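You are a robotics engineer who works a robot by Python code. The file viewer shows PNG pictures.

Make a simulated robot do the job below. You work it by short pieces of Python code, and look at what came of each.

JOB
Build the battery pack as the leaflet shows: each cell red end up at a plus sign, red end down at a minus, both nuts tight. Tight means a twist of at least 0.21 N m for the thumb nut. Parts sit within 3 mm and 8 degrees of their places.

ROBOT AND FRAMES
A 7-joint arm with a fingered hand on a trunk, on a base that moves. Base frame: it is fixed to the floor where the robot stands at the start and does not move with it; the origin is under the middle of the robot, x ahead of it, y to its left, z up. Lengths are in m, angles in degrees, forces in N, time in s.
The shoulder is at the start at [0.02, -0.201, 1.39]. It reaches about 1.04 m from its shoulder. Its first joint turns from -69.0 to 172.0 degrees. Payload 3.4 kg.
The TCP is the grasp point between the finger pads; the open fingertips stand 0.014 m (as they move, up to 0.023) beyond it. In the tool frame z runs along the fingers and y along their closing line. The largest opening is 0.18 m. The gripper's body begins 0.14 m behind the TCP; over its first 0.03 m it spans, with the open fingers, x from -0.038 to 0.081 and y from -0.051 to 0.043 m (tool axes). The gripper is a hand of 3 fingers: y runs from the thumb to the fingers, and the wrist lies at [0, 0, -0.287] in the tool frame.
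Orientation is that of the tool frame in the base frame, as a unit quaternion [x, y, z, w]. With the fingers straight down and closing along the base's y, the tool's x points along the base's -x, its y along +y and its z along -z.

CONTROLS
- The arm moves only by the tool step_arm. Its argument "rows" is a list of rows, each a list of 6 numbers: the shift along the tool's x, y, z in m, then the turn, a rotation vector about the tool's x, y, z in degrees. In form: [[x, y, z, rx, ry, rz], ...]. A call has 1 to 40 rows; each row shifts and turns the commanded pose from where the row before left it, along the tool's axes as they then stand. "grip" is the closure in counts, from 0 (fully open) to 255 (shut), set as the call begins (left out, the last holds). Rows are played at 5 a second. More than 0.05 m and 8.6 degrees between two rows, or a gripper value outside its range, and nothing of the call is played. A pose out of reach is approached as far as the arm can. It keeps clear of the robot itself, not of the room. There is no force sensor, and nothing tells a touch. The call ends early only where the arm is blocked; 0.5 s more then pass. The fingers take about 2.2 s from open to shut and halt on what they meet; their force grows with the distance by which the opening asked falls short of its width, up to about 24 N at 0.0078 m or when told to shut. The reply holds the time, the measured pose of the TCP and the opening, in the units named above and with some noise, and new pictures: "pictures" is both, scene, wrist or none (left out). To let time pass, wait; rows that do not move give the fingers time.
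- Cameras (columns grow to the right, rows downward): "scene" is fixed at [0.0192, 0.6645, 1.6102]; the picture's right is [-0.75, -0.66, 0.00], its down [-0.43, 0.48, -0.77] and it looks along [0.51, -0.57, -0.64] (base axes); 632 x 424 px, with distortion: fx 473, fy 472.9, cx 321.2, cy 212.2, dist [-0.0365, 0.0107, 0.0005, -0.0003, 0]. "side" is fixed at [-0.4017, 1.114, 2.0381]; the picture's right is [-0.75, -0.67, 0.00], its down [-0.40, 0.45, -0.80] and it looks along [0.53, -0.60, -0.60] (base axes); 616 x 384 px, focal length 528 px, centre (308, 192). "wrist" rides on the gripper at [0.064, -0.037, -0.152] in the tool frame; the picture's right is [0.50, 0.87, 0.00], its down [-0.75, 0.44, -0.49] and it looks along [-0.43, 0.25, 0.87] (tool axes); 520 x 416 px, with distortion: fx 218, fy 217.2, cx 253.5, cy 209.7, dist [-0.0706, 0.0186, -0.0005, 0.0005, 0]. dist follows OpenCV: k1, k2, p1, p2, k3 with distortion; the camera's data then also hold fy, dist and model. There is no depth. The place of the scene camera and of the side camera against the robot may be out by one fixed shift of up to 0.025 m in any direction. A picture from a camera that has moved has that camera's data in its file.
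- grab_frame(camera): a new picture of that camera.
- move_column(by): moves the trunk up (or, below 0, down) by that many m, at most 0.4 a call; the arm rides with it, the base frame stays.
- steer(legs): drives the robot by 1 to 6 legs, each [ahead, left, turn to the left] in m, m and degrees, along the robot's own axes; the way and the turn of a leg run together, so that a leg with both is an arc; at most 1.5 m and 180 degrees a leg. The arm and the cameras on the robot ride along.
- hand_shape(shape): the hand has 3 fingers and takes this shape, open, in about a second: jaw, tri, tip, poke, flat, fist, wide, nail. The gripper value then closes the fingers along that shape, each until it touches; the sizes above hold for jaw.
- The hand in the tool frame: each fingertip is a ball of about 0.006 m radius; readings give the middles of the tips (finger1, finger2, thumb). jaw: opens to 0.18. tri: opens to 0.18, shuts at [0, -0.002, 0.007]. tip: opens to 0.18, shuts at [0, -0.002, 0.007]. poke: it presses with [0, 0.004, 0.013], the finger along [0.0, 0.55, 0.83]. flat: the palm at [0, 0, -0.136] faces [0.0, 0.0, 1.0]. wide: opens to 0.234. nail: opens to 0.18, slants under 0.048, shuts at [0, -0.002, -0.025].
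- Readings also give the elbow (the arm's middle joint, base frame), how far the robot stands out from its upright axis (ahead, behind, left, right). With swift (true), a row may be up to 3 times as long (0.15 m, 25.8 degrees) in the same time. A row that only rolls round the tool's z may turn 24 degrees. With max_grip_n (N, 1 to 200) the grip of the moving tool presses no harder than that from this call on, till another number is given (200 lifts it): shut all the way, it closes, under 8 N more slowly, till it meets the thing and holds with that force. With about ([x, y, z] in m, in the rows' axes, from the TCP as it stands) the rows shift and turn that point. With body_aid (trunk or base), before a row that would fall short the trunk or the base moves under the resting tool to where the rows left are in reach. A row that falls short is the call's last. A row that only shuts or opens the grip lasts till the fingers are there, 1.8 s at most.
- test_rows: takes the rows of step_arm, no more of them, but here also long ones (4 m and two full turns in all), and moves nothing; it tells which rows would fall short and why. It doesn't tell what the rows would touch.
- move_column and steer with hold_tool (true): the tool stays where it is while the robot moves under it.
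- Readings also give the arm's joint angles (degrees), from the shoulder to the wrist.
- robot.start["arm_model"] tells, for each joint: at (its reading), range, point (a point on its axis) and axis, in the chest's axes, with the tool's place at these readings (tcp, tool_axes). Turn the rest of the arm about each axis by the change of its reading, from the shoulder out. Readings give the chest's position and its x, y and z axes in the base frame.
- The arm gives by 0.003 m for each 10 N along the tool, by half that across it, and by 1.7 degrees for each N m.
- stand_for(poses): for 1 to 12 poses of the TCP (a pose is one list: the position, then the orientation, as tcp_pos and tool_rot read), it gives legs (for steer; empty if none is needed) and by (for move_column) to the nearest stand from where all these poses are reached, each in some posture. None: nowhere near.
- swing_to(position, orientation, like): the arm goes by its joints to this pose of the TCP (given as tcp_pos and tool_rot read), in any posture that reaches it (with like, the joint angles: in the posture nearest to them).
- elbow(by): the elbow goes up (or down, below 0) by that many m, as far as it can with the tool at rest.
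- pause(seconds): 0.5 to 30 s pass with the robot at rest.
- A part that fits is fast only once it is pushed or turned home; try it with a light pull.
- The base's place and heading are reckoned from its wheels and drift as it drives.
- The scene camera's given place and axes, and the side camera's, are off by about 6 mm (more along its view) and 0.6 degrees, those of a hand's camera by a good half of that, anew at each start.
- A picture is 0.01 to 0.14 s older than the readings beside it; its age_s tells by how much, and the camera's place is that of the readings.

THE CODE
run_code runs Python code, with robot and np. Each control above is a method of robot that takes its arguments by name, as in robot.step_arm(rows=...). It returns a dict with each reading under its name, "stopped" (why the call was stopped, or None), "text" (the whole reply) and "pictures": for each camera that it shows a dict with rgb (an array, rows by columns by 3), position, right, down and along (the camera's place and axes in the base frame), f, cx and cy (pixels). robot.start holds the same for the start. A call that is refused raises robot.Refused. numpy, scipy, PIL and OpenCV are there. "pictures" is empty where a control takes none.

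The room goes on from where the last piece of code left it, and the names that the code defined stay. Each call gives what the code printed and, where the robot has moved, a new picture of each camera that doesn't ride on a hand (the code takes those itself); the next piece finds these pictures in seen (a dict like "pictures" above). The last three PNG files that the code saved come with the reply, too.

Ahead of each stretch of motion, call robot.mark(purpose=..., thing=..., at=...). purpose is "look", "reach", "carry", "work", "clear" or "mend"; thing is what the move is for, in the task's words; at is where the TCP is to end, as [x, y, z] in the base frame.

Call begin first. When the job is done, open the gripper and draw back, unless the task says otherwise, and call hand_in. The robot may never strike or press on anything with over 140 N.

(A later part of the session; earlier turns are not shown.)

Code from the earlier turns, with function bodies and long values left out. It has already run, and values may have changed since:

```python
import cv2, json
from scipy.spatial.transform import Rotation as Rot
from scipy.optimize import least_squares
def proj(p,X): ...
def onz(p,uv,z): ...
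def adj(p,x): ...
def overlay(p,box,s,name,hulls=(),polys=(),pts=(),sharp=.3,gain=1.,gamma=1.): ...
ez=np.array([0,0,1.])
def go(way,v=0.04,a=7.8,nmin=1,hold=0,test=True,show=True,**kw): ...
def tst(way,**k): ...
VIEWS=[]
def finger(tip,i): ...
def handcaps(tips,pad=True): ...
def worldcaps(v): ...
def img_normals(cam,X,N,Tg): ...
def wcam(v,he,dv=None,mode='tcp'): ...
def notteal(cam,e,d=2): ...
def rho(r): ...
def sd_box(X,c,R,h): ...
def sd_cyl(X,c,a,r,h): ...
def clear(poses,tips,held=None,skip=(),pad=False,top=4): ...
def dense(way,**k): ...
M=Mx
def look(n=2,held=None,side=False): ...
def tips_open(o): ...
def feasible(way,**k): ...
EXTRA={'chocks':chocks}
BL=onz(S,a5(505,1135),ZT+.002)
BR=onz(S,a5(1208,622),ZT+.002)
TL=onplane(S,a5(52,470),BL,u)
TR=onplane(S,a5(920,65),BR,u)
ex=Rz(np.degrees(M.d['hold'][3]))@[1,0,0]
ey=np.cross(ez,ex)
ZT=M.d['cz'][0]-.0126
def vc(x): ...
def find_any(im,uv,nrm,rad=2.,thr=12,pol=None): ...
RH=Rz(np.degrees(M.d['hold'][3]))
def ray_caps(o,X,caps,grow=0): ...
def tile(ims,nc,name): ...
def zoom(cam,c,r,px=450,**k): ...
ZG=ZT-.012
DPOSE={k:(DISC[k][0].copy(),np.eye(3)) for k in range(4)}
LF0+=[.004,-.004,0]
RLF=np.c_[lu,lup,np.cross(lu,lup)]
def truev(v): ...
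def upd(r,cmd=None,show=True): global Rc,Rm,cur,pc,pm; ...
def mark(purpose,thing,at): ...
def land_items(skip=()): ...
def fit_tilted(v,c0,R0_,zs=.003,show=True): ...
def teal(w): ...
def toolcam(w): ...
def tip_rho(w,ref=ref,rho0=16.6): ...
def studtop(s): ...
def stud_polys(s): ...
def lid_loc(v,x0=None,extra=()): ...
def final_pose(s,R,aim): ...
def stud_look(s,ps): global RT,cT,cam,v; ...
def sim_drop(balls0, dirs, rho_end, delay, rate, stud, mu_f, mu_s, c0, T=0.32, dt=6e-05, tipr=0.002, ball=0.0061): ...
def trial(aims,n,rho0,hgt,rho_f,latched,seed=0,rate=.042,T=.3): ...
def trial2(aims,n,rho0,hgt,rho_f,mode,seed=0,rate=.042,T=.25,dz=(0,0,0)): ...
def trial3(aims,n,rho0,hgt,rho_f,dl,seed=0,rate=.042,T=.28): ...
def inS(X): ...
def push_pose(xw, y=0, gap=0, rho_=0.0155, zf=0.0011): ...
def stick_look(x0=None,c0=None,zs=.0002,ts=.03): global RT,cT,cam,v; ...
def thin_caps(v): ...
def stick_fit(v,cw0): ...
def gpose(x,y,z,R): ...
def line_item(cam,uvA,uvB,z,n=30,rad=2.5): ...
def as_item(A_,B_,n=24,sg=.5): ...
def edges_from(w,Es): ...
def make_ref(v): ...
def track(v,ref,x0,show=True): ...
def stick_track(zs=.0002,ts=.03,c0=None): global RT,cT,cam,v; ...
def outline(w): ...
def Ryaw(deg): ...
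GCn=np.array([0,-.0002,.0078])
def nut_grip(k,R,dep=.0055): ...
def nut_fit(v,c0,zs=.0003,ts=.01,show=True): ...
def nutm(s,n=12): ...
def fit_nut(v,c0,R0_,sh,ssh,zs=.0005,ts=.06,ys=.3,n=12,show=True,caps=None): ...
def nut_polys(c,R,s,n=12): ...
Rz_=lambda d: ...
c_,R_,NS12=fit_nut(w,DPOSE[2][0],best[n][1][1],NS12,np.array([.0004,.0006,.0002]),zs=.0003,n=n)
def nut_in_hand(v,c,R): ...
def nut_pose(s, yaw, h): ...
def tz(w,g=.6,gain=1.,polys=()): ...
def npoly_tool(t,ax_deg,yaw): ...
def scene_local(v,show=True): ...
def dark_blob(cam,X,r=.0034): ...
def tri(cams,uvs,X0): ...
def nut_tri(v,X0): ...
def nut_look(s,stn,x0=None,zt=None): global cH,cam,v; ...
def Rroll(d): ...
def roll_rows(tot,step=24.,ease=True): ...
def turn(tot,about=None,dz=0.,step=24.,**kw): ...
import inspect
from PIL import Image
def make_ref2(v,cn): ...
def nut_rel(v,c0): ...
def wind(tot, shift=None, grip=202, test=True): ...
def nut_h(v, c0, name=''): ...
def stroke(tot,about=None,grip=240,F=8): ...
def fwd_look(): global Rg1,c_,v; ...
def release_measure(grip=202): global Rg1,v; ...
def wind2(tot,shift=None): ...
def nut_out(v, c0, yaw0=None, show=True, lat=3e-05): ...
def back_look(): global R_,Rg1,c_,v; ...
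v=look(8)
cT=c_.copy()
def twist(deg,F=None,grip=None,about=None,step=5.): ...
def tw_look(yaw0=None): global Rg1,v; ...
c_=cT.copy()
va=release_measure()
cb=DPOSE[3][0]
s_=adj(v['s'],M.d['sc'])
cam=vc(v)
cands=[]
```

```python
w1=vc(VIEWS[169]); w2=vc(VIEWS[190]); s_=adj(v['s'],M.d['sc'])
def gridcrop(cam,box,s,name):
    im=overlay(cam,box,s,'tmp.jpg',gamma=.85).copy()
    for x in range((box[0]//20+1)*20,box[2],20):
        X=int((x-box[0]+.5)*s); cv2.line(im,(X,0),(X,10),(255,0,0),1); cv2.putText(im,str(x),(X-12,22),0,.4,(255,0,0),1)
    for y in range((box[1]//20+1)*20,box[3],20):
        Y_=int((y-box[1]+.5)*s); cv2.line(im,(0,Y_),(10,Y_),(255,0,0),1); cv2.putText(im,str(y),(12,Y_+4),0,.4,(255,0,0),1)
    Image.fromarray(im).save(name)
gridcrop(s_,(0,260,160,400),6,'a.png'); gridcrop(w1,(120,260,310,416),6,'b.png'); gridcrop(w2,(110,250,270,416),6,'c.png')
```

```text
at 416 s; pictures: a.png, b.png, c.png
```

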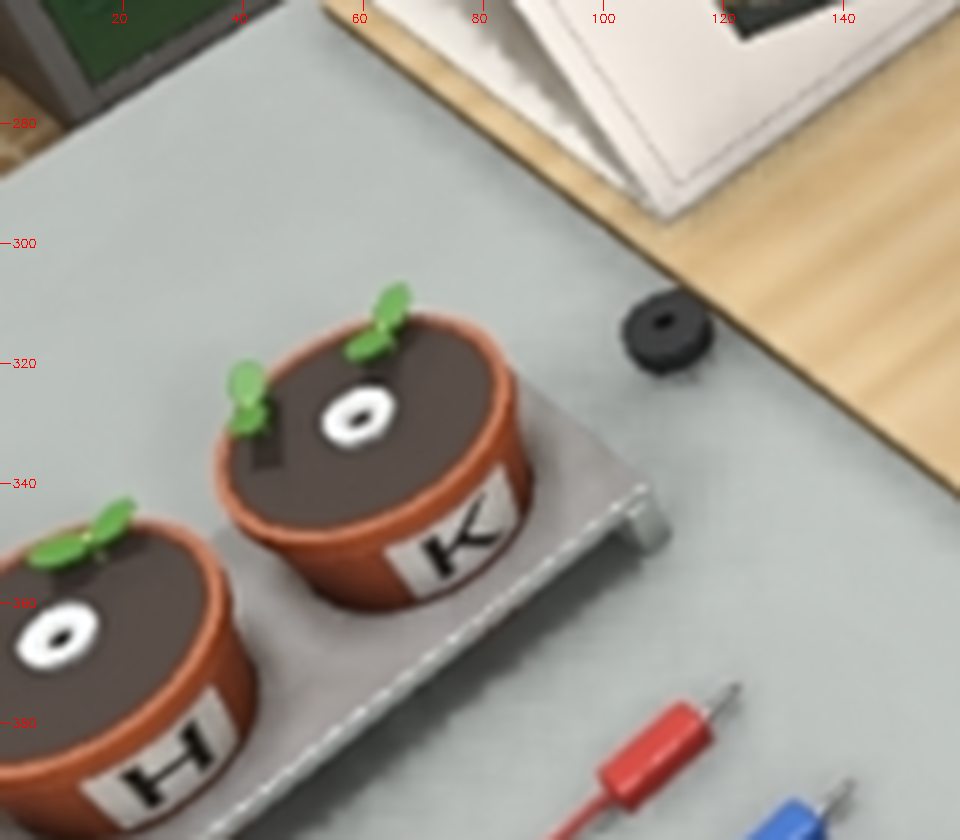

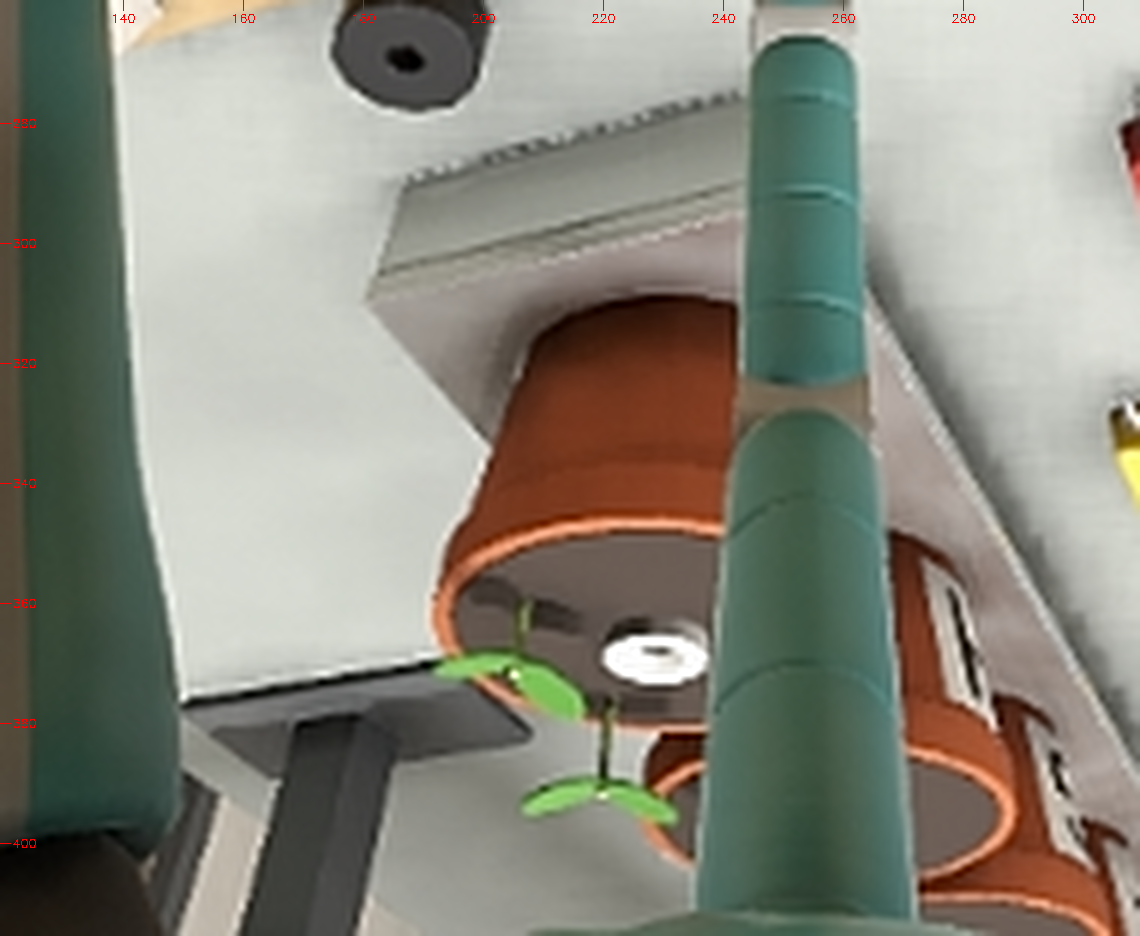

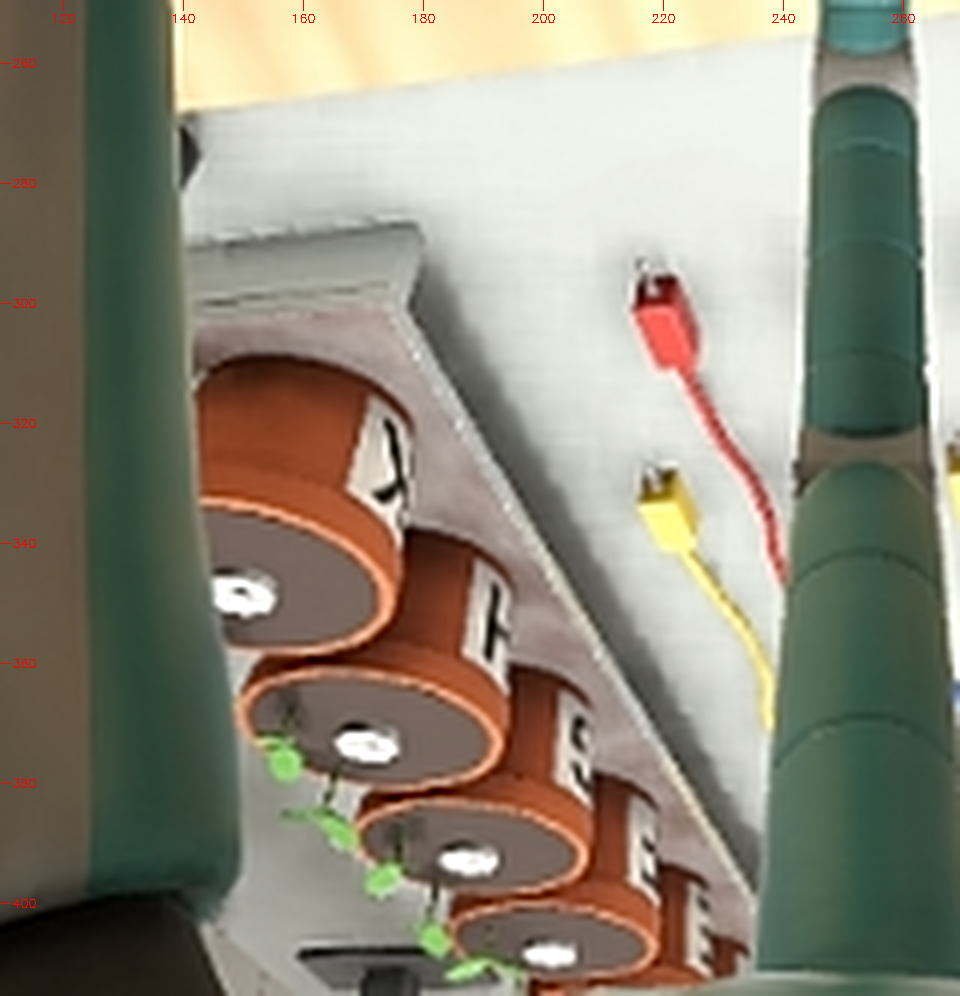

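```python
f=lambda box,x,y:np.array([box[0]+x/6-.5,box[1]+y/6-.5])
A_=(0,260);B_=(120,260);C_=(110,250)
pts={'pot centre':([s_,w1,w2],[f(A_,359,417),f(B_,657,652),f(C_,241,594)]),
 'tray near top':([s_,w2],[f(A_,647,487),f(C_,390,297)]),
 'tray near foot':([s_,w2],[f(A_,671,533),f(C_,418,222)]),
 'seedling1':([s_,w1],[f(A_,382,326),f(B_,515,675)]),
 'seedling2':([s_,w1],[f(A_,249,404),f(B_,603,793)]),
 'nut':([s_,w1],[f(A_,664,321),f(B_,405,59)])}
TP={}
for k,(cs,us) in pts.items():
    o=tri(cs,us,cb+ey*.08); TP[k]=o.x; print(k,np.round(RH.T@(o.x-cb)*1e3,1),'miss',np.round(np.abs(o.fun).max(),1))
zt=TP['tray near top'][2]
print('tray far top',np.round(RH.T@(onz(w1,f(B_,365,299),zt)-cb)*1e3,1),'far foot',np.round(RH.T@(onz(w1,f(B_,401,180),ZG)-cb)*1e3,1),'mid foot',np.round(RH.T@(onz(w1,f(B_,740,92),ZG)-cb)*1e3,1))
zr=TP['pot centre'][2]
for x,y in [(432,610),(640,515),(650,732)]: print('rim',np.round(RH.T@(onz(w1,f(B_,x,y),zr)-cb)*1e3,1))
for x,y in [(515,385),(215,470),(420,312),(320,541)]: print('rim s',np.round(RH.T@(onz(s_,f(A_,x,y),zr)-cb)*1e3,1))
```

```text
pot centre [-14.5  93.3  63.5] miss 1.2
tray near top [-59.   45.2  11.2] miss 0.8
tray near foot [-59.3  44.8 -13.9] miss 1.2
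seedling1 [ 1.1 72.8 72.9] miss 0.8
seedling2 [  3.3 112.   76.5] miss 0.8
nut [0.5 0.  0.1] miss 0.5
tray far top [32.7 46.5 11.2] far foot [ 30.2  43.3 -15.2] mid foot [-47.8  43.4 -15.2]
rim [14.7 65.8 63.5]
rim [-31.7  49.2  63.5]
rim [ -0.7 122.   63.5]
rim s [-39.7  59.5  63.5]
rim s [  3.9 127.8  63.5]
rim s [ 6.9 60.7 63.5]
rim s [-42.2 123.1  63.5]
at 416 s; pictures: none, as the robot has not moved
```

```python
cb=DPOSE[3][0].copy(); nb=lambda x,y,z:cb+RH@np.array([x,y,z])*1e-3
EXTRA['tray']=lambda X:sd_box(X,nb(-13.5,44+250,-2),RH,np.array([.046,.25,.0132]))
EXTRA['pot']=lambda X:sd_cyl(X,nb(-14.5,93.3,37),ez,.0415,.026)
EXTRA['seedling']=lambda X:np.linalg.norm(X-nb(1,73,72),axis=1)-.014
EXTRA['nutA']=lambda X:sd_cyl(X,cT-ez*.008,ez,.014,.008)
if 2 in DPOSE: DPOSE.pop(2)
print(list(EXTRA),list(DPOSE))
Rn=Ryaw(-90); bal=lambda x,y,z:nb(x,y,z)-Rn@GCn   # TCP for the middle of the three balls
for nm,ps in [('down',[bal(0,-1,z) for z in (60,40,20,10,3)]),('push',[bal(0,y,3) for y in (0,5,10,15.5)]),('sink',[bal(0,13,z) for z in (0,-4)]),('lift',[bal(0,13,z) for z in (5,20,40,60,80,100)])]:
    print(nm,clear([(p,Rn) for p in ps],tips_open(.0314),skip=('nut3',),top=5))
hov=bal(0,-1,36)
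way=[(pc+ez*.032,Rc,.025),(pc+(hov-pc)*[.3,.3,0]+ez*.036,Rn),(hov+(pc-hov)*[.15,.15,0]+ez*.035,Rn),(hov,Rn,.025)]
print(clear(dense(way),tips_open(.037),skip=('nut3',),top=6)); print(clear(dense(way)[5:],tips_open(.037),skip=('nut3',),top=6)); tst(way)
```

```text
['chocks', 'stick', 'jig', 'rail', 'tray', 'pot', 'seedling', 'nutA'] [3]
down [('board', np.float64(0.8), 4), ('table', np.float64(12.8), 4), ('tray', np.float64(21.6), 4), ('pot', np.float64(25.3), 4), ('leaflet', np.float64(35.4), 4)]
push [('board', np.float64(0.8), 0), ('tray', np.float64(6.6), 3), ('pot', np.float64(11.0), 3), ('table', np.float64(12.8), 0), ('seedling', np.float64(35.4), 3)]
sink [('board', np.float64(-3.7), 1), ('table', np.float64(5.8), 1), ('tray', np.float64(6.0), 1), ('pot', np.float64(13.1), 0), ('seedling', np.float64(37.1), 0)]
lift [('board', np.float64(3.1), 0), ('tray', np.float64(9.6), 0), ('pot', np.float64(13.1), 0), ('table', np.float64(14.8), 0), ('seedling', np.float64(31.1), 3)]
[('nutA', np.float64(3.3), 0), ('lid', np.float64(10.9), 0), ('stud1', np.float64(16.8), 0), ('link10', np.float64(16.9), 0), ('tabs', np.float64(22.7), 0), ('pot', np.float64(26.0), 29)]
[('nutA', np.float64(21.8), 1), ('pot', np.float64(26.0), 24), ('stud1', np.float64(33.4), 1), ('board', np.float64(33.8), 24), ('tray', np.float64(35.1), 24), ('lid', np.float64(37.6), 0)]
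10 every row is in reach
at 416 s; pictures: scene, side
```

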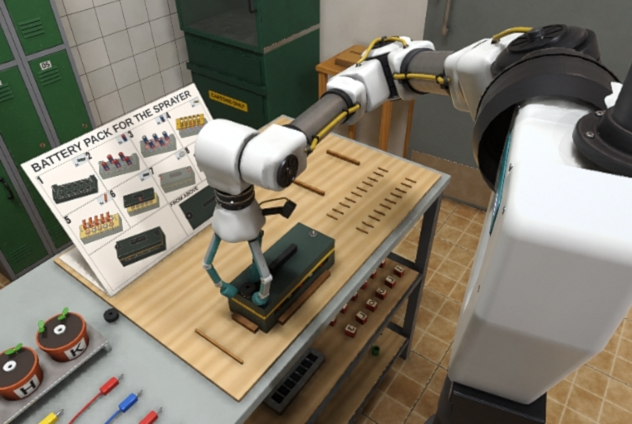

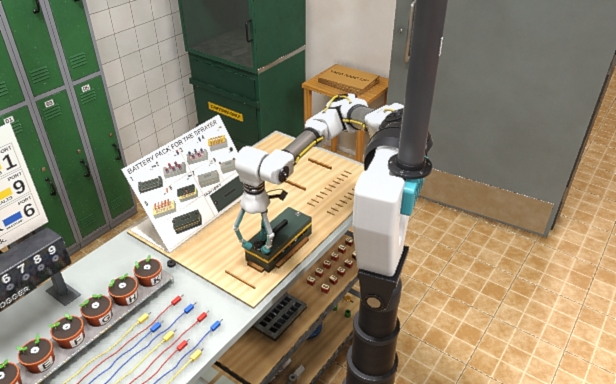

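```python
mark('reach','second thumb nut',bal(0,-1,2))
r=go(way)
v=look(8); v['pt']=v['p'].copy(); v['Rt']=v['R'].copy(); v['dv']=np.zeros(6); vh=v; cam=vc(v); s_=adj(v['s'],M.d['sc'])
P_=nut_polys(cb,np.eye(3),NS12)+[np.array([nb(-80,-17.9,-3.2),nb(60,-17.9,-3.2)]),np.array([nb(-59,44,-15.2),nb(31,44,-15.2),nb(31,44,11.2),nb(-59,44,11.2)])]
tile([zoom(cam,cb,.07,760,gamma=.8,polys=P_),zoom(s_,cb+ez*.02,.07,760,gamma=.8,polys=P_)],2,'a.png')
Image.fromarray(np.clip(v['w']['rgbf'],0,255).astype(np.uint8)).resize((1040,832),Image.LANCZOS).save('b.png')
```

```text
t 418.5 stop None tcp [0.6936 0.507  0.9227] err mm [1.1 1.6 3.3] deg [ 0.03 -0.57  0.2 ] open 0.0373 q [69.7, 14.9, -83.6, 68.5, 70.5, -83.5, -22.2]
at 418 s; pictures: scene, side, a.png, b.png
```

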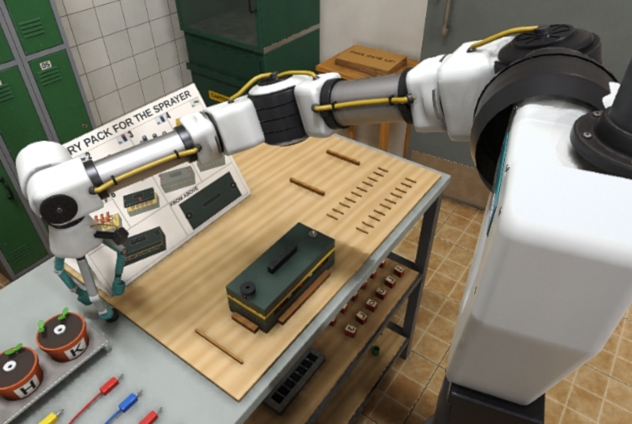

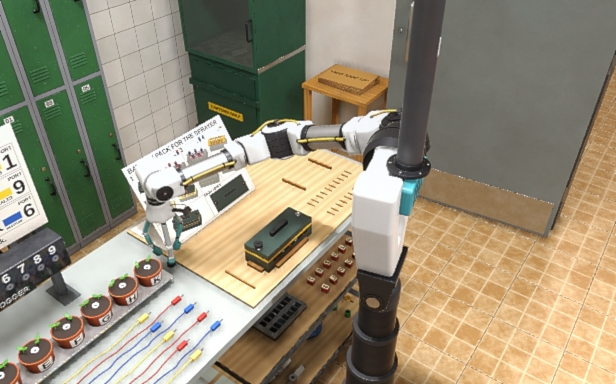

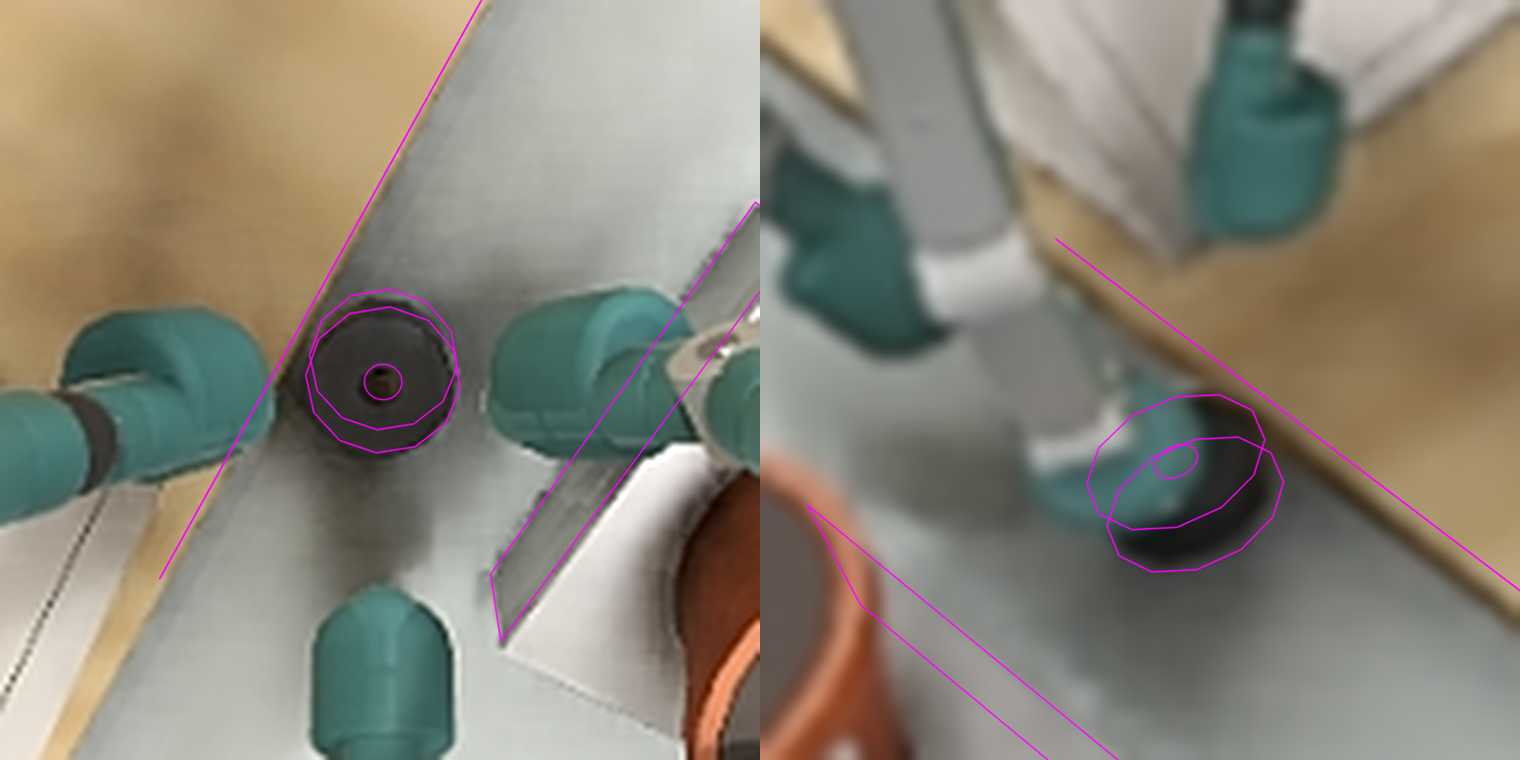

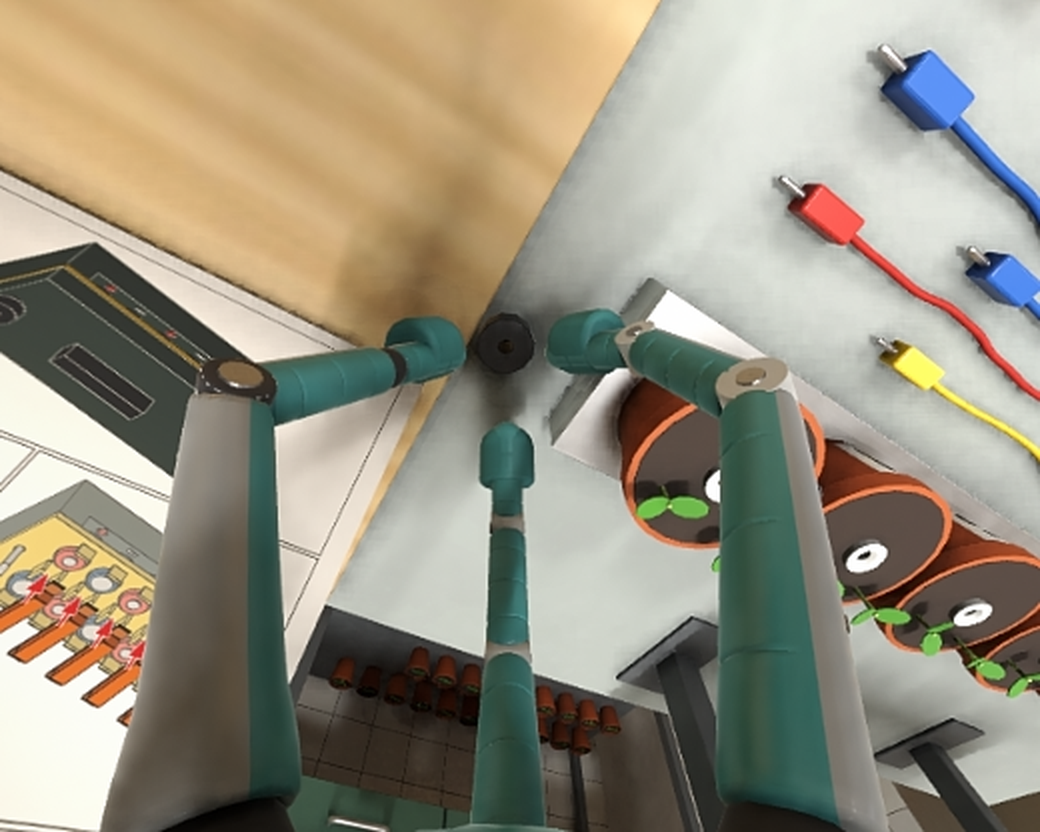

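```python
res=[]
for y0 in (0,.17,.35):
    c,R,_=fit_nut(v,cb,Rot.from_rotvec([0,0,y0]).as_matrix(),NS12,np.array([1e-5,1e-4,1e-4]),zs=.003,ts=.003,ys=1,caps=thin_caps(v)); res.append((fit_nut.cost,c,R)); print('  vs cb',np.round(RH.T@(c-cb)*1e3,2))
# board's edge
def edge_line(cam,A,B,z,n=40,rad=4,thr=6):
    X=A+(B-A)*np.linspace(0,1,n)[:,None]; t=(B-A)/np.linalg.norm(B-A); N_=np.cross(ez,t)
    uv,nr=img_normals(cam,X,np.tile(N_,(n,1)),np.tile(t,(n,1))); e,g,gm=find_any(cam['rgbf'],uv,nr,rad,thr); g&=notteal(cam,e,3)
    return onz(cam,e[g],z)
for dz in (0,-.002,-.003):
    w=dict(v,dv=np.r_[0,0,dz,0,0,0]); cm=wcam(v,M.d['he'],w['dv']); h_=onz(cm,dark_blob(vc(v),res[0][1]),cb[2])
    E_=(edge_line(cm,nb(-75,-17.9,-3.2),nb(-3,-17.9,-3.2),ZT)-h_)@RH*1e3; pf=np.polyfit(E_[:,0],E_[:,1],1)
    print('dz',dz,'hole vs cb',np.round(RH.T@(h_-cb)*1e3,2),'edge y at nut %.2f slope %.3f'%(pf[1],pf[0]),'rms %.2f'%np.std(E_[:,1]-np.polyval(pf,E_[:,0])),
      'tray corner',np.round(RH.T@(onz(cm,np.array([(554)/2-.25,441/2-.25]),cb[2]+.0112)-h_)*1e3,1),np.round(RH.T@(onz(cm,np.array([667/2-.25,291/2-.25]),cb[2]+.0112)-h_)*1e3,1))
c=min(res,key=lambda q:q[0]); tile([zoom(cam,cb,.025,600,gamma=.5),zoom(cam,cb,.025,600,gamma=.5,polys=nut_polys(c[1],c[2],NS12))],2,'a.png')
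```

```text
n 65 cost 25 in tool [ 0.09 -0.72 46.92] axis in tool deg [-0.5 -0. ] world tilt [-0.1 -0. ] yaw 13.3 shape [14.03 11.23  3.43] sd [0.54 0.38 1.77] [0.2 0.2 1.6]
  vs cb [ 1.6  -0.08  0.2 ]
n 64 cost 21 in tool [ 0.06 -0.67 47.07] axis in tool deg [-0.5 -0. ] world tilt [-0.1 -0. ] yaw 13.8 shape [14.03 11.23  3.43] sd [0.54 0.37 1.77] [0.2 0.2 1.7]
  vs cb [ 1.63 -0.02  0.05]
n 64 cost 22 in tool [ 0.07 -0.67 47.03] axis in tool deg [-0.5 -0. ] world tilt [-0.1 -0. ] yaw 13.9 shape [14.03 11.23  3.43] sd [0.54 0.38 1.77] [0.2 0.2 1.7]
  vs cb [ 1.61 -0.03  0.09]
dz 0 hole vs cb [ 1.69 -0.58  0.  ] edge y at nut -16.36 slope 0.001 rms 0.11 tray corner [27.8 45.2 11.2] [-60.6  45.9  11.2]
dz -0.002 hole vs cb [ 1.03 -0.93  0.  ] edge y at nut -16.21 slope 0.001 rms 0.11 tray corner [27.5 44.7 11.2] [-60.   45.4  11.2]
dz -0.003 hole vs cb [ 0.7 -1.1  0. ] edge y at nut -16.10 slope 0.002 rms 0.11 tray corner [27.3 44.5 11.2] [-59.7  45.1  11.2]
at 418 s; pictures: a.png
```

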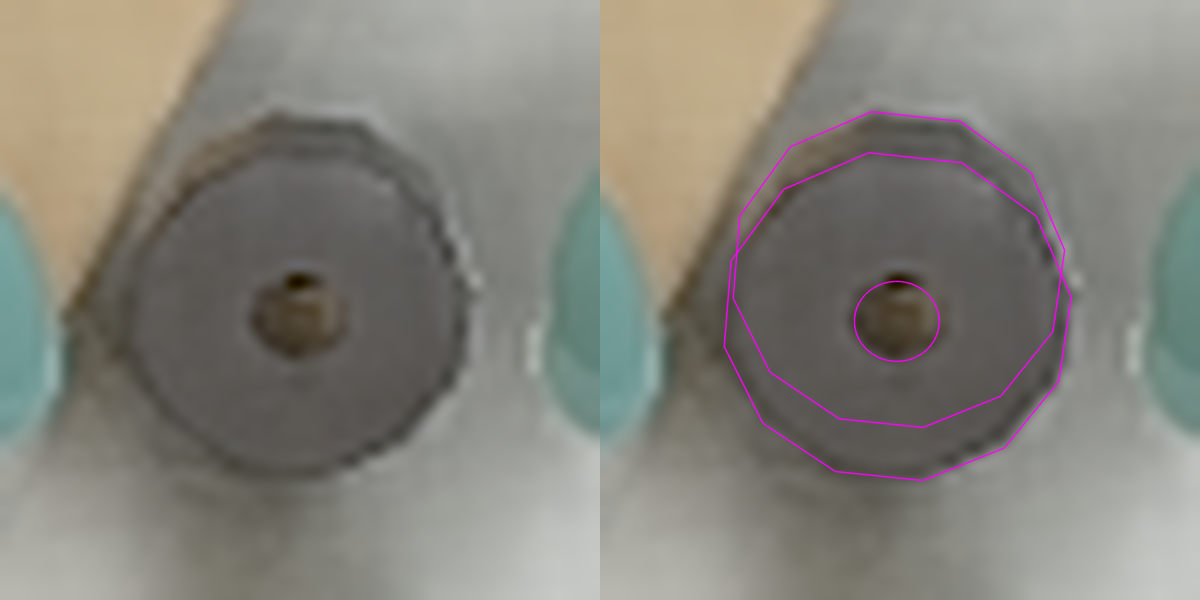

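```python
vh['dv']=np.r_[0,0,-.0015,0,0,0]; vh['pt']=vh['p']+vh['dv'][:3]; cam=vc(vh)
c,R,_=fit_nut(vh,cb+ex*.001,res[1][2],NS12,np.array([1e-5,1e-4,1e-4]),zs=1e-5,ts=.003,ys=1,caps=thin_caps(vh)); cb=c.copy(); RnB=R.copy(); DPOSE[3]=(cb,np.eye(3))
def make_ref3(v):
    cam=vc(v); im=cam['rgbf'].astype(np.float32); g=cv2.GaussianBlur(im,(0,0),.8)
    gx=np.stack([cv2.Sobel(g[...,c],cv2.CV_32F,1,0,ksize=3)/8 for c in range(3)],-1); gy=np.stack([cv2.Sobel(g[...,c],cv2.CV_32F,0,1,ksize=3)/8 for c in range(3)],-1)
    mag=np.sqrt(gx**2+gy**2); k=mag.argmax(-1); yy,xx=np.mgrid[:416,:520]; GX=gx[yy,xx,k]; GY=gy[yy,xx,k]
    ed=cv2.Canny(np.clip(g,0,255).astype(np.uint8),50,100)>0; ed[:8]=ed[-8:]=0; ed[:,:8]=ed[:,-8:]=0
    uv=np.c_[xx[ed],yy[ed]].astype(float); n=np.c_[GX[ed],GY[ed]]; n/=np.linalg.norm(n,axis=1,keepdims=True)+1e-9
    e,ok,_=find_any(im,uv,n,1.5,12); uv,n=e[ok],n[ok]; o=cam['position']
    X=onz(cam,uv,ZT); L=(X-cb)@RH*1e3; D=X-o; keep=(np.abs(L[:,1]+16.3)<2)&(L[:,0]<25)
    g_=(L[:,1]>10)&(L[:,0]<-68); X[g_]=onz(cam,uv[g_],ZG+.005); keep|=g_
    nl=RLF[:,2]; t=((LF0-o)@nl)/(D@nl); Xl=o+D*t[:,None]; Ll=(Xl-cb)@RH*1e3; l_=(t>0)&(Ll[:,2]>-1)&(Ll[:,2]<120)&(Ll[:,1]<-22); X[l_]=Xl[l_]; keep|=l_
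    Xt=onz(cam,uv,cb[2]+.0112); Lt=(Xt-cb)@RH*1e3; t_=(Lt[:,0]>-63)&(Lt[:,0]<31)&(Lt[:,1]>43)&(Lt[:,1]<(np.where((Lt[:,0]>24)|(Lt[:,0]<-56),75,47))); X[t_]=Xt[t_]; keep|=t_
    keep&=~ray_caps(o,X,worldcaps(truev(v))+[(cb,cb-ez*.015,.015)],.003)&notteal(cam,uv,3)
    return X[keep],n[keep],uv[keep]
REFN=make_ref3(vh); print(len(REFN[0]))
OFFN=vh['pt']-pc; print('true-cmd',np.round(OFFN*1e3,1))
tg=bal(0,-1,0); tg[2]=ZT+.0138; tg=tg-OFFN; print('move',np.round(RH.T@(tg-pc)*1e3,1))
r=go([(tg+ez*.008,Rn,.015),(tg,Rn,.004)],grip=210,hold=1)
v=look(8); Rg1=vh['Rt']; track(v,REFN,vh['dv']); print('true-cmd',np.round((v['pt']-pc)*1e3,2),'tcp over board %.2f'%((v['pt'][2]-ZT)*1e3),'centre',np.round(RH.T@(v['pt']+v['Rt']@GCn-cb)*1e3,2),'tips',v['tips'].tolist())
cam=vc(v); s_=adj(v['s'],M.d['sc']); c,R,_=fit_nut(v,cb,RnB,NS12,np.array([1e-5,1e-4,1e-4]),zs=.002,ts=.003,ys=1,caps=thin_caps(v)); print('nut',np.round(RH.T@(c-cb)*1e3,2))
P_=nut_polys(cb,RnB,NS12)+[np.array([nb(-80,-16.3,-3.2),nb(60,-16.3,-3.2)])]
tile([zoom(cam,cb,.06,760,gamma=.7,polys=P_),zoom(s_,cb+ez*.02,.06,760,gamma=.7)],2,'a.png')
```

```text
n 64 cost 22 in tool [ 0.5  -0.94 45.61] axis in tool deg [-0.5 -0.1] world tilt [-0.1 -0. ] yaw 13.7 shape [14.03 11.23  3.42] sd [0.09 0.08 0.01] [0.2 0.2 1.7]
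5407
true-cmd [1.1 1.6 1.8]
move [ -0.   -1.8 -35. ]
t 419.8 stop None tcp [0.6939 0.5038 0.8893] err mm [1.3 0.1 4.9] deg [ 0.14 -0.57  0.2 ] open 0.0314 q [67.3, 13.5, -84.4, 64.8, 69.0, -80.4, -23.9]
track n 2545 cost 2531 sd [0.02 0.01 0.01] tilt [ 0.78 -0.99 -0.12]
true-cmd [1.43 1.69 1.99] tcp over board 13.98 centre [ 0.59 -0.83  3.02] tips [[0.019, 0.0116, 0.0071], [-0.0186, 0.0108, 0.0074], [0.0003, -0.0215, 0.007]]
n 49 cost 22 in tool [ 1.65  0.77 11.79] axis in tool deg [-1.5  0.6] world tilt [-0.2 -0.1] yaw 16.0 shape [14.03 11.21  3.43] sd [0.5  0.36 1.36] [0.2 0.2 2.4]
nut [-0.95  0.19 -1.  ]
at 420 s; pictures: scene, side, a.png
```

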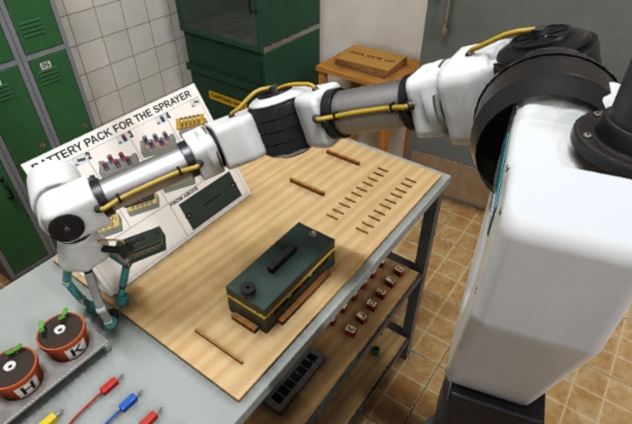

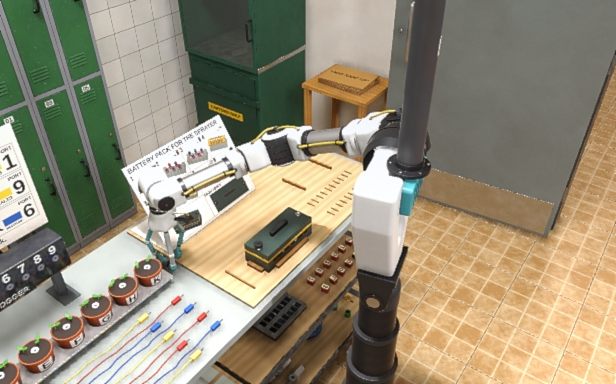

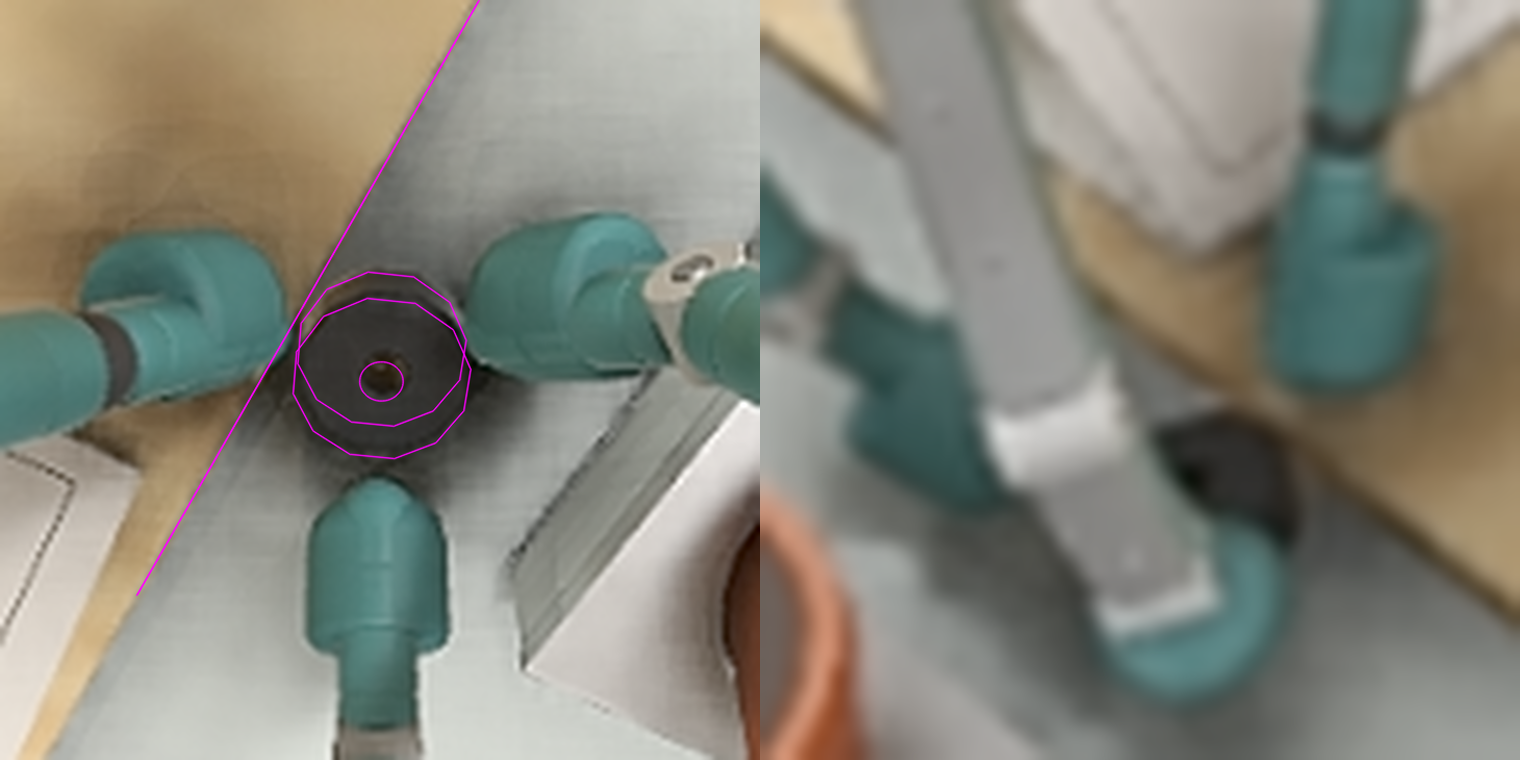

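```python
Z=[]
for i in range(8):
    g=robot.grab_frame(camera='wrist'); 
    if i==0: print([k for k in g if k!='pictures'],g['text'][:400])
    Z.append(g['pictures']['wrist']['position'])
print(np.array(Z).std(0),np.array(Z).mean(0))
print('cam hover',vh['w']['position'],'cam now',v['w']['position'],np.array(v['w']['position'])-vh['w']['position'])
```

```text
['stopped', 'text', 'taken'] taken
[0. 0. 0.] [0.6351 0.4566 1.0395]
cam hover [0.6335 0.4578 1.074 ] cam now [0.6351 0.4566 1.0395] [ 0.0016 -0.0012 -0.0345]
at 420 s; pictures: none, as the robot has not moved
```

```python
vlow=v; p_low=pc.copy()
d=lambda x,y,z:p_low+RH@np.array([x,y,z])*1e-3
mark('reach','second thumb nut',d(-1.1,16,-8))
r=go([(d(-1.1,2.5,-1.3),Rn,.004),(d(-1.1,18,-1.8),Rn,.004)],hold=1)
def loc_fix(v,ref,x0,show=True):
    # shift only; the turn is that of the readings
    X,n,_=ref; x=np.array(x0[:3])
    for rad in (3,1.5,1.3):
        cam=wcam(v,M.d['he'],np.r_[x,0,0,0]); e,g,_=find_any(cam['rgbf'],proj(cam,X),n,rad,10); g&=notteal(cam,e,3)
        o=least_squares(lambda y:np.r_[rho(((proj(wcam(v,M.d['he'],np.r_[y,0,0,0]),X[g])-e[g])*n[g]).sum(1)/.25),(y-x0[:3])/.003],x+1e-7,x_scale=1e-3); x=o.x
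    v['dv']=np.r_[x,0,0,0]; v['pt']=v['p']+x; v['Rt']=v['R'].copy()
    if show: print('n',g.sum(),'cost %.0f'%o.cost,'dv',np.round(x*1e3,2))
vlow['dv']=np.r_[0,0,-.0012,0,0,0]; vlow['pt']=vlow['p']+vlow['dv'][:3]; vlow['Rt']=vlow['R'].copy()
cL,R,_=fit_nut(vlow,cb,RnB,NS12,np.array([1e-5,1e-4,1e-4]),zs=1e-5,ts=.003,ys=1,caps=thin_caps(vlow)); cb_old=cb.copy(); cb=cL.copy(); REFL=make_ref3(vlow)
v=look(8); Rg1=vlow['Rt']; track(v,REFL,vlow['dv']); print('moved',np.round(RH.T@(v['pt']-vlow['pt'])*1e3,2),'tcp over board %.2f'%((v['pt'][2]-ZT)*1e3),'centre',np.round(RH.T@(v['pt']+v['Rt']@GCn-cb)*1e3,2),'tips',v['tips'].tolist())
cam=vc(v); s_=adj(v['s'],M.d['sc']); c,R,_=fit_nut(v,nb(0,14,0),RnB,NS12,np.array([1e-5,1e-4,1e-4]),zs=1e-4,ts=.05,ys=1,caps=thin_caps(v)); print('nut',np.round(RH.T@(c-cb)*1e3,2))
P_=nut_polys(c,R,NS12)+[np.array([nb(-80,-16.3,-3.2),nb(60,-16.3,-3.2)])]
tile([zoom(cam,c,.06,700,gamma=.6),zoom(cam,c,.06,700,gamma=.6,polys=P_),zoom(s_,cb+ez*.02,.06,700,gamma=.7)],3,'a.png')
```

```text
t 421.4 stop None tcp [0.6933 0.5212 0.8857] err mm [ 3.4 -0.3  3.1] deg [ 0.14 -0.57  0.08] open 0.0318 q [67.4, 10.7, -84.4, 61.4, 68.9, -80.2, -24.3]
n 51 cost 19 in tool [ 1.43  0.91 12.5 ] axis in tool deg [-0.4 -0. ] world tilt [-0.2 -0.1] yaw 14.5 shape [14.03 11.22  3.44] sd [0.11 0.11 0.01] [0.2 0.2 2.2]
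track n 2635 cost 1951 sd [0.02 0.01 0.01] tilt [0.08 0.17 0.11]
moved [ 0.02 17.2  -2.59] tcp over board 13.08 centre [ 1.39 16.1   2.13] tips [[0.019, 0.0116, 0.0071], [-0.0186, 0.0108, 0.0074], [0.0003, -0.0215, 0.007]]
n 53 cost 13 in tool [ 1.9  -4.31  9.91] axis in tool deg [ 1.3 -2. ] world tilt [-1.7 -2.2] yaw 13.1 shape [14.03 11.25  3.39] sd [0.11 0.09 0.1 ] [1.  0.8 1.9]
nut [-0.48 11.99 -0.01]
at 421 s; pictures: scene, side
```

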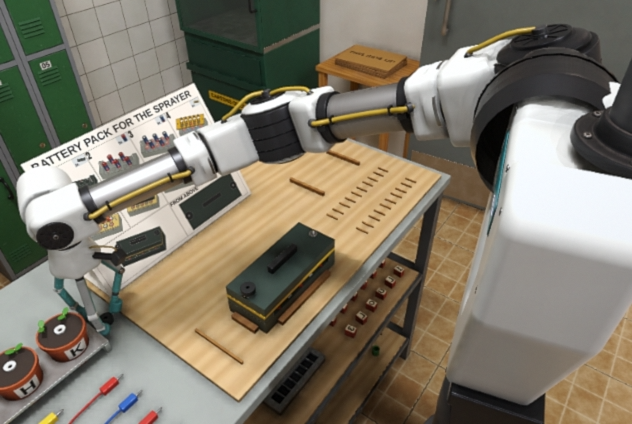

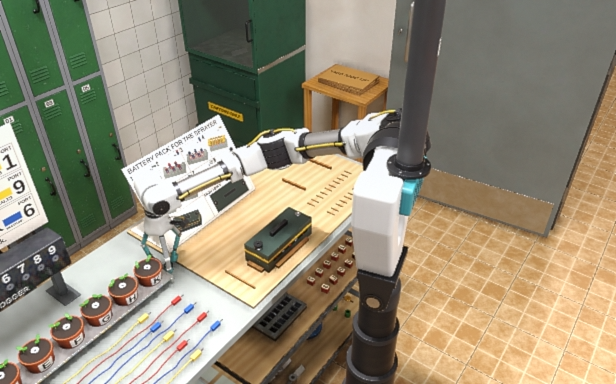

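```python
tile([zoom(cam,c,.06,760,gamma=.6),zoom(s_,cb+ez*.02,.06,760,gamma=.7)],2,'a.png')
tile([zoom(cam,c,.025,600,gamma=.5),zoom(cam,c,.025,600,gamma=.5,polys=P_)],2,'b.png')
E_=(edge_line(cam,nb(-75,-16.3,-3.2),nb(-15,-16.3,-3.2),ZT)-c)@RH*1e3; print('board edge from nut',np.polyfit(E_[:,0],E_[:,1],1))
```

```text
board edge from nut [  0.003  -28.3545]
at 421 s; pictures: a.png, b.png
```

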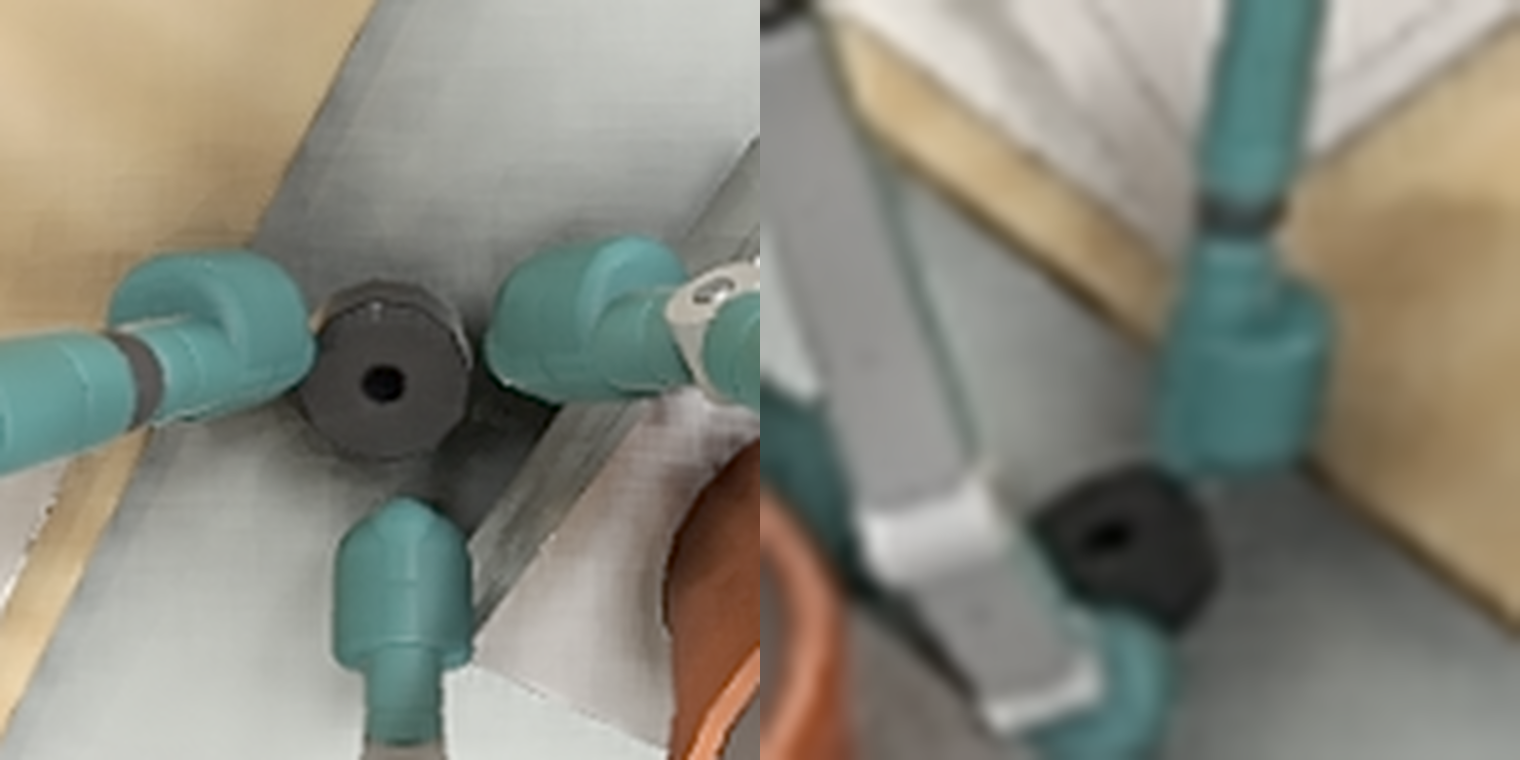

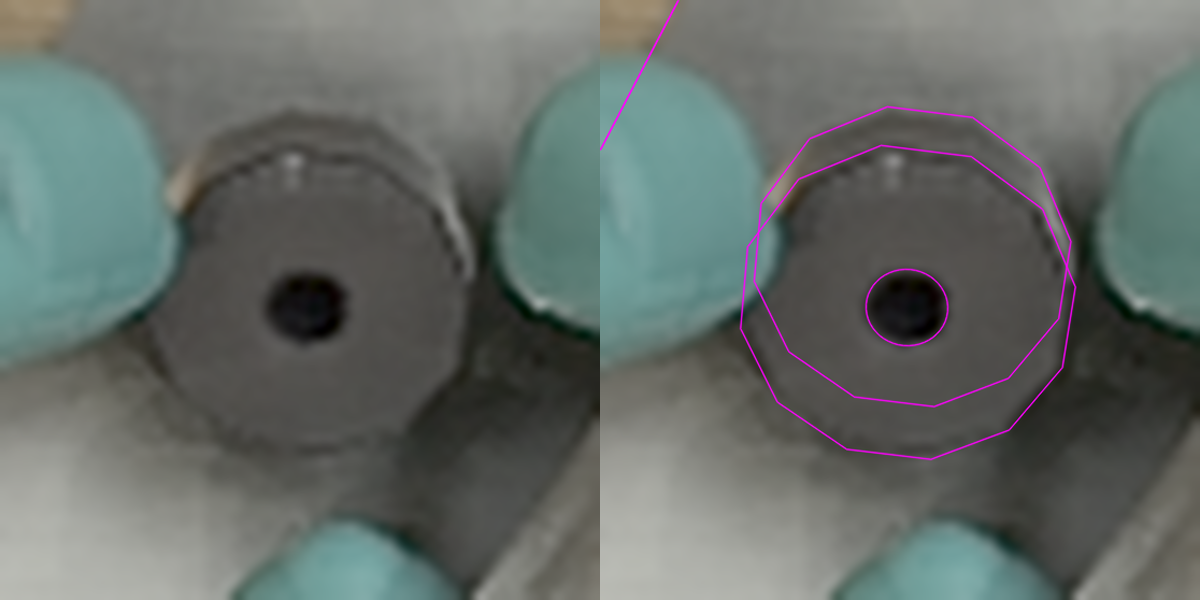

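```python
vp=v; p_p=pc.copy(); cP=c.copy(); RP_=R.copy(); REFP=make_ref3(vp)
d=lambda x,y,z:p_p+RH@np.array([x,y,z])*1e-3
r=go([(d(-1.4,-2.5,-.3),Rn,.003),(d(-1.4,-2.7,-4),Rn,.003)],hold=1)
def pick_look():
    global v,Rg1,c,R,cam
    v=look(8); Rg1=vp['Rt']; track(v,REFP,vp['dv']); print('moved',np.round(RH.T@(v['pt']-vp['pt'])*1e3,2),'cmd',np.round(RH.T@(pc-p_p)*1e3,2),'tips',v['tips'].tolist())
    cam=vc(v); s_=adj(v['s'],M.d['sc']); c,R,_=fit_nut(v,cP,RP_,NS12,np.array([1e-5,1e-4,1e-4]),zs=1e-4,ts=.05,ys=1,caps=thin_caps(v)); print('nut moved',np.round(RH.T@(c-cP)*1e3,2))
    tile([zoom(cam,c,.06,760,gamma=.6),zoom(s_,cb+ez*.02,.06,760,gamma=.7)],2,'a.png')
pick_look()
```

```text
t 422.5 stop None tcp [0.6912 0.5197 0.8858] err mm [2.4 1.  7.2] deg [ 0.14 -0.57  0.2 ] open 0.0318 q [67.1, 11.2, -84.4, 62.3, 68.6, -80.1, -24.1]
track n 3529 cost 2079 sd [0.01 0.01 0.01] tilt [ 0.19 -0.23 -0.03]
moved [-1.99 -2.72 -2.45] cmd [-1.4 -2.7 -4. ] tips [[0.019, 0.0116, 0.0071], [-0.0186, 0.0108, 0.0074], [0.0003, -0.0215, 0.007]]
n 51 cost 19 in tool [ 0.2  -0.92  7.48] axis in tool deg [ 1.2 -4.4] world tilt [-1.9 -4.7] yaw 13.5 shape [14.03 11.26  3.4 ] sd [0.11 0.09 0.1 ] [1.  0.9 2. ]
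nut moved [-0.29  0.69 -0.  ]
at 422 s; pictures: scene, side, a.png
```

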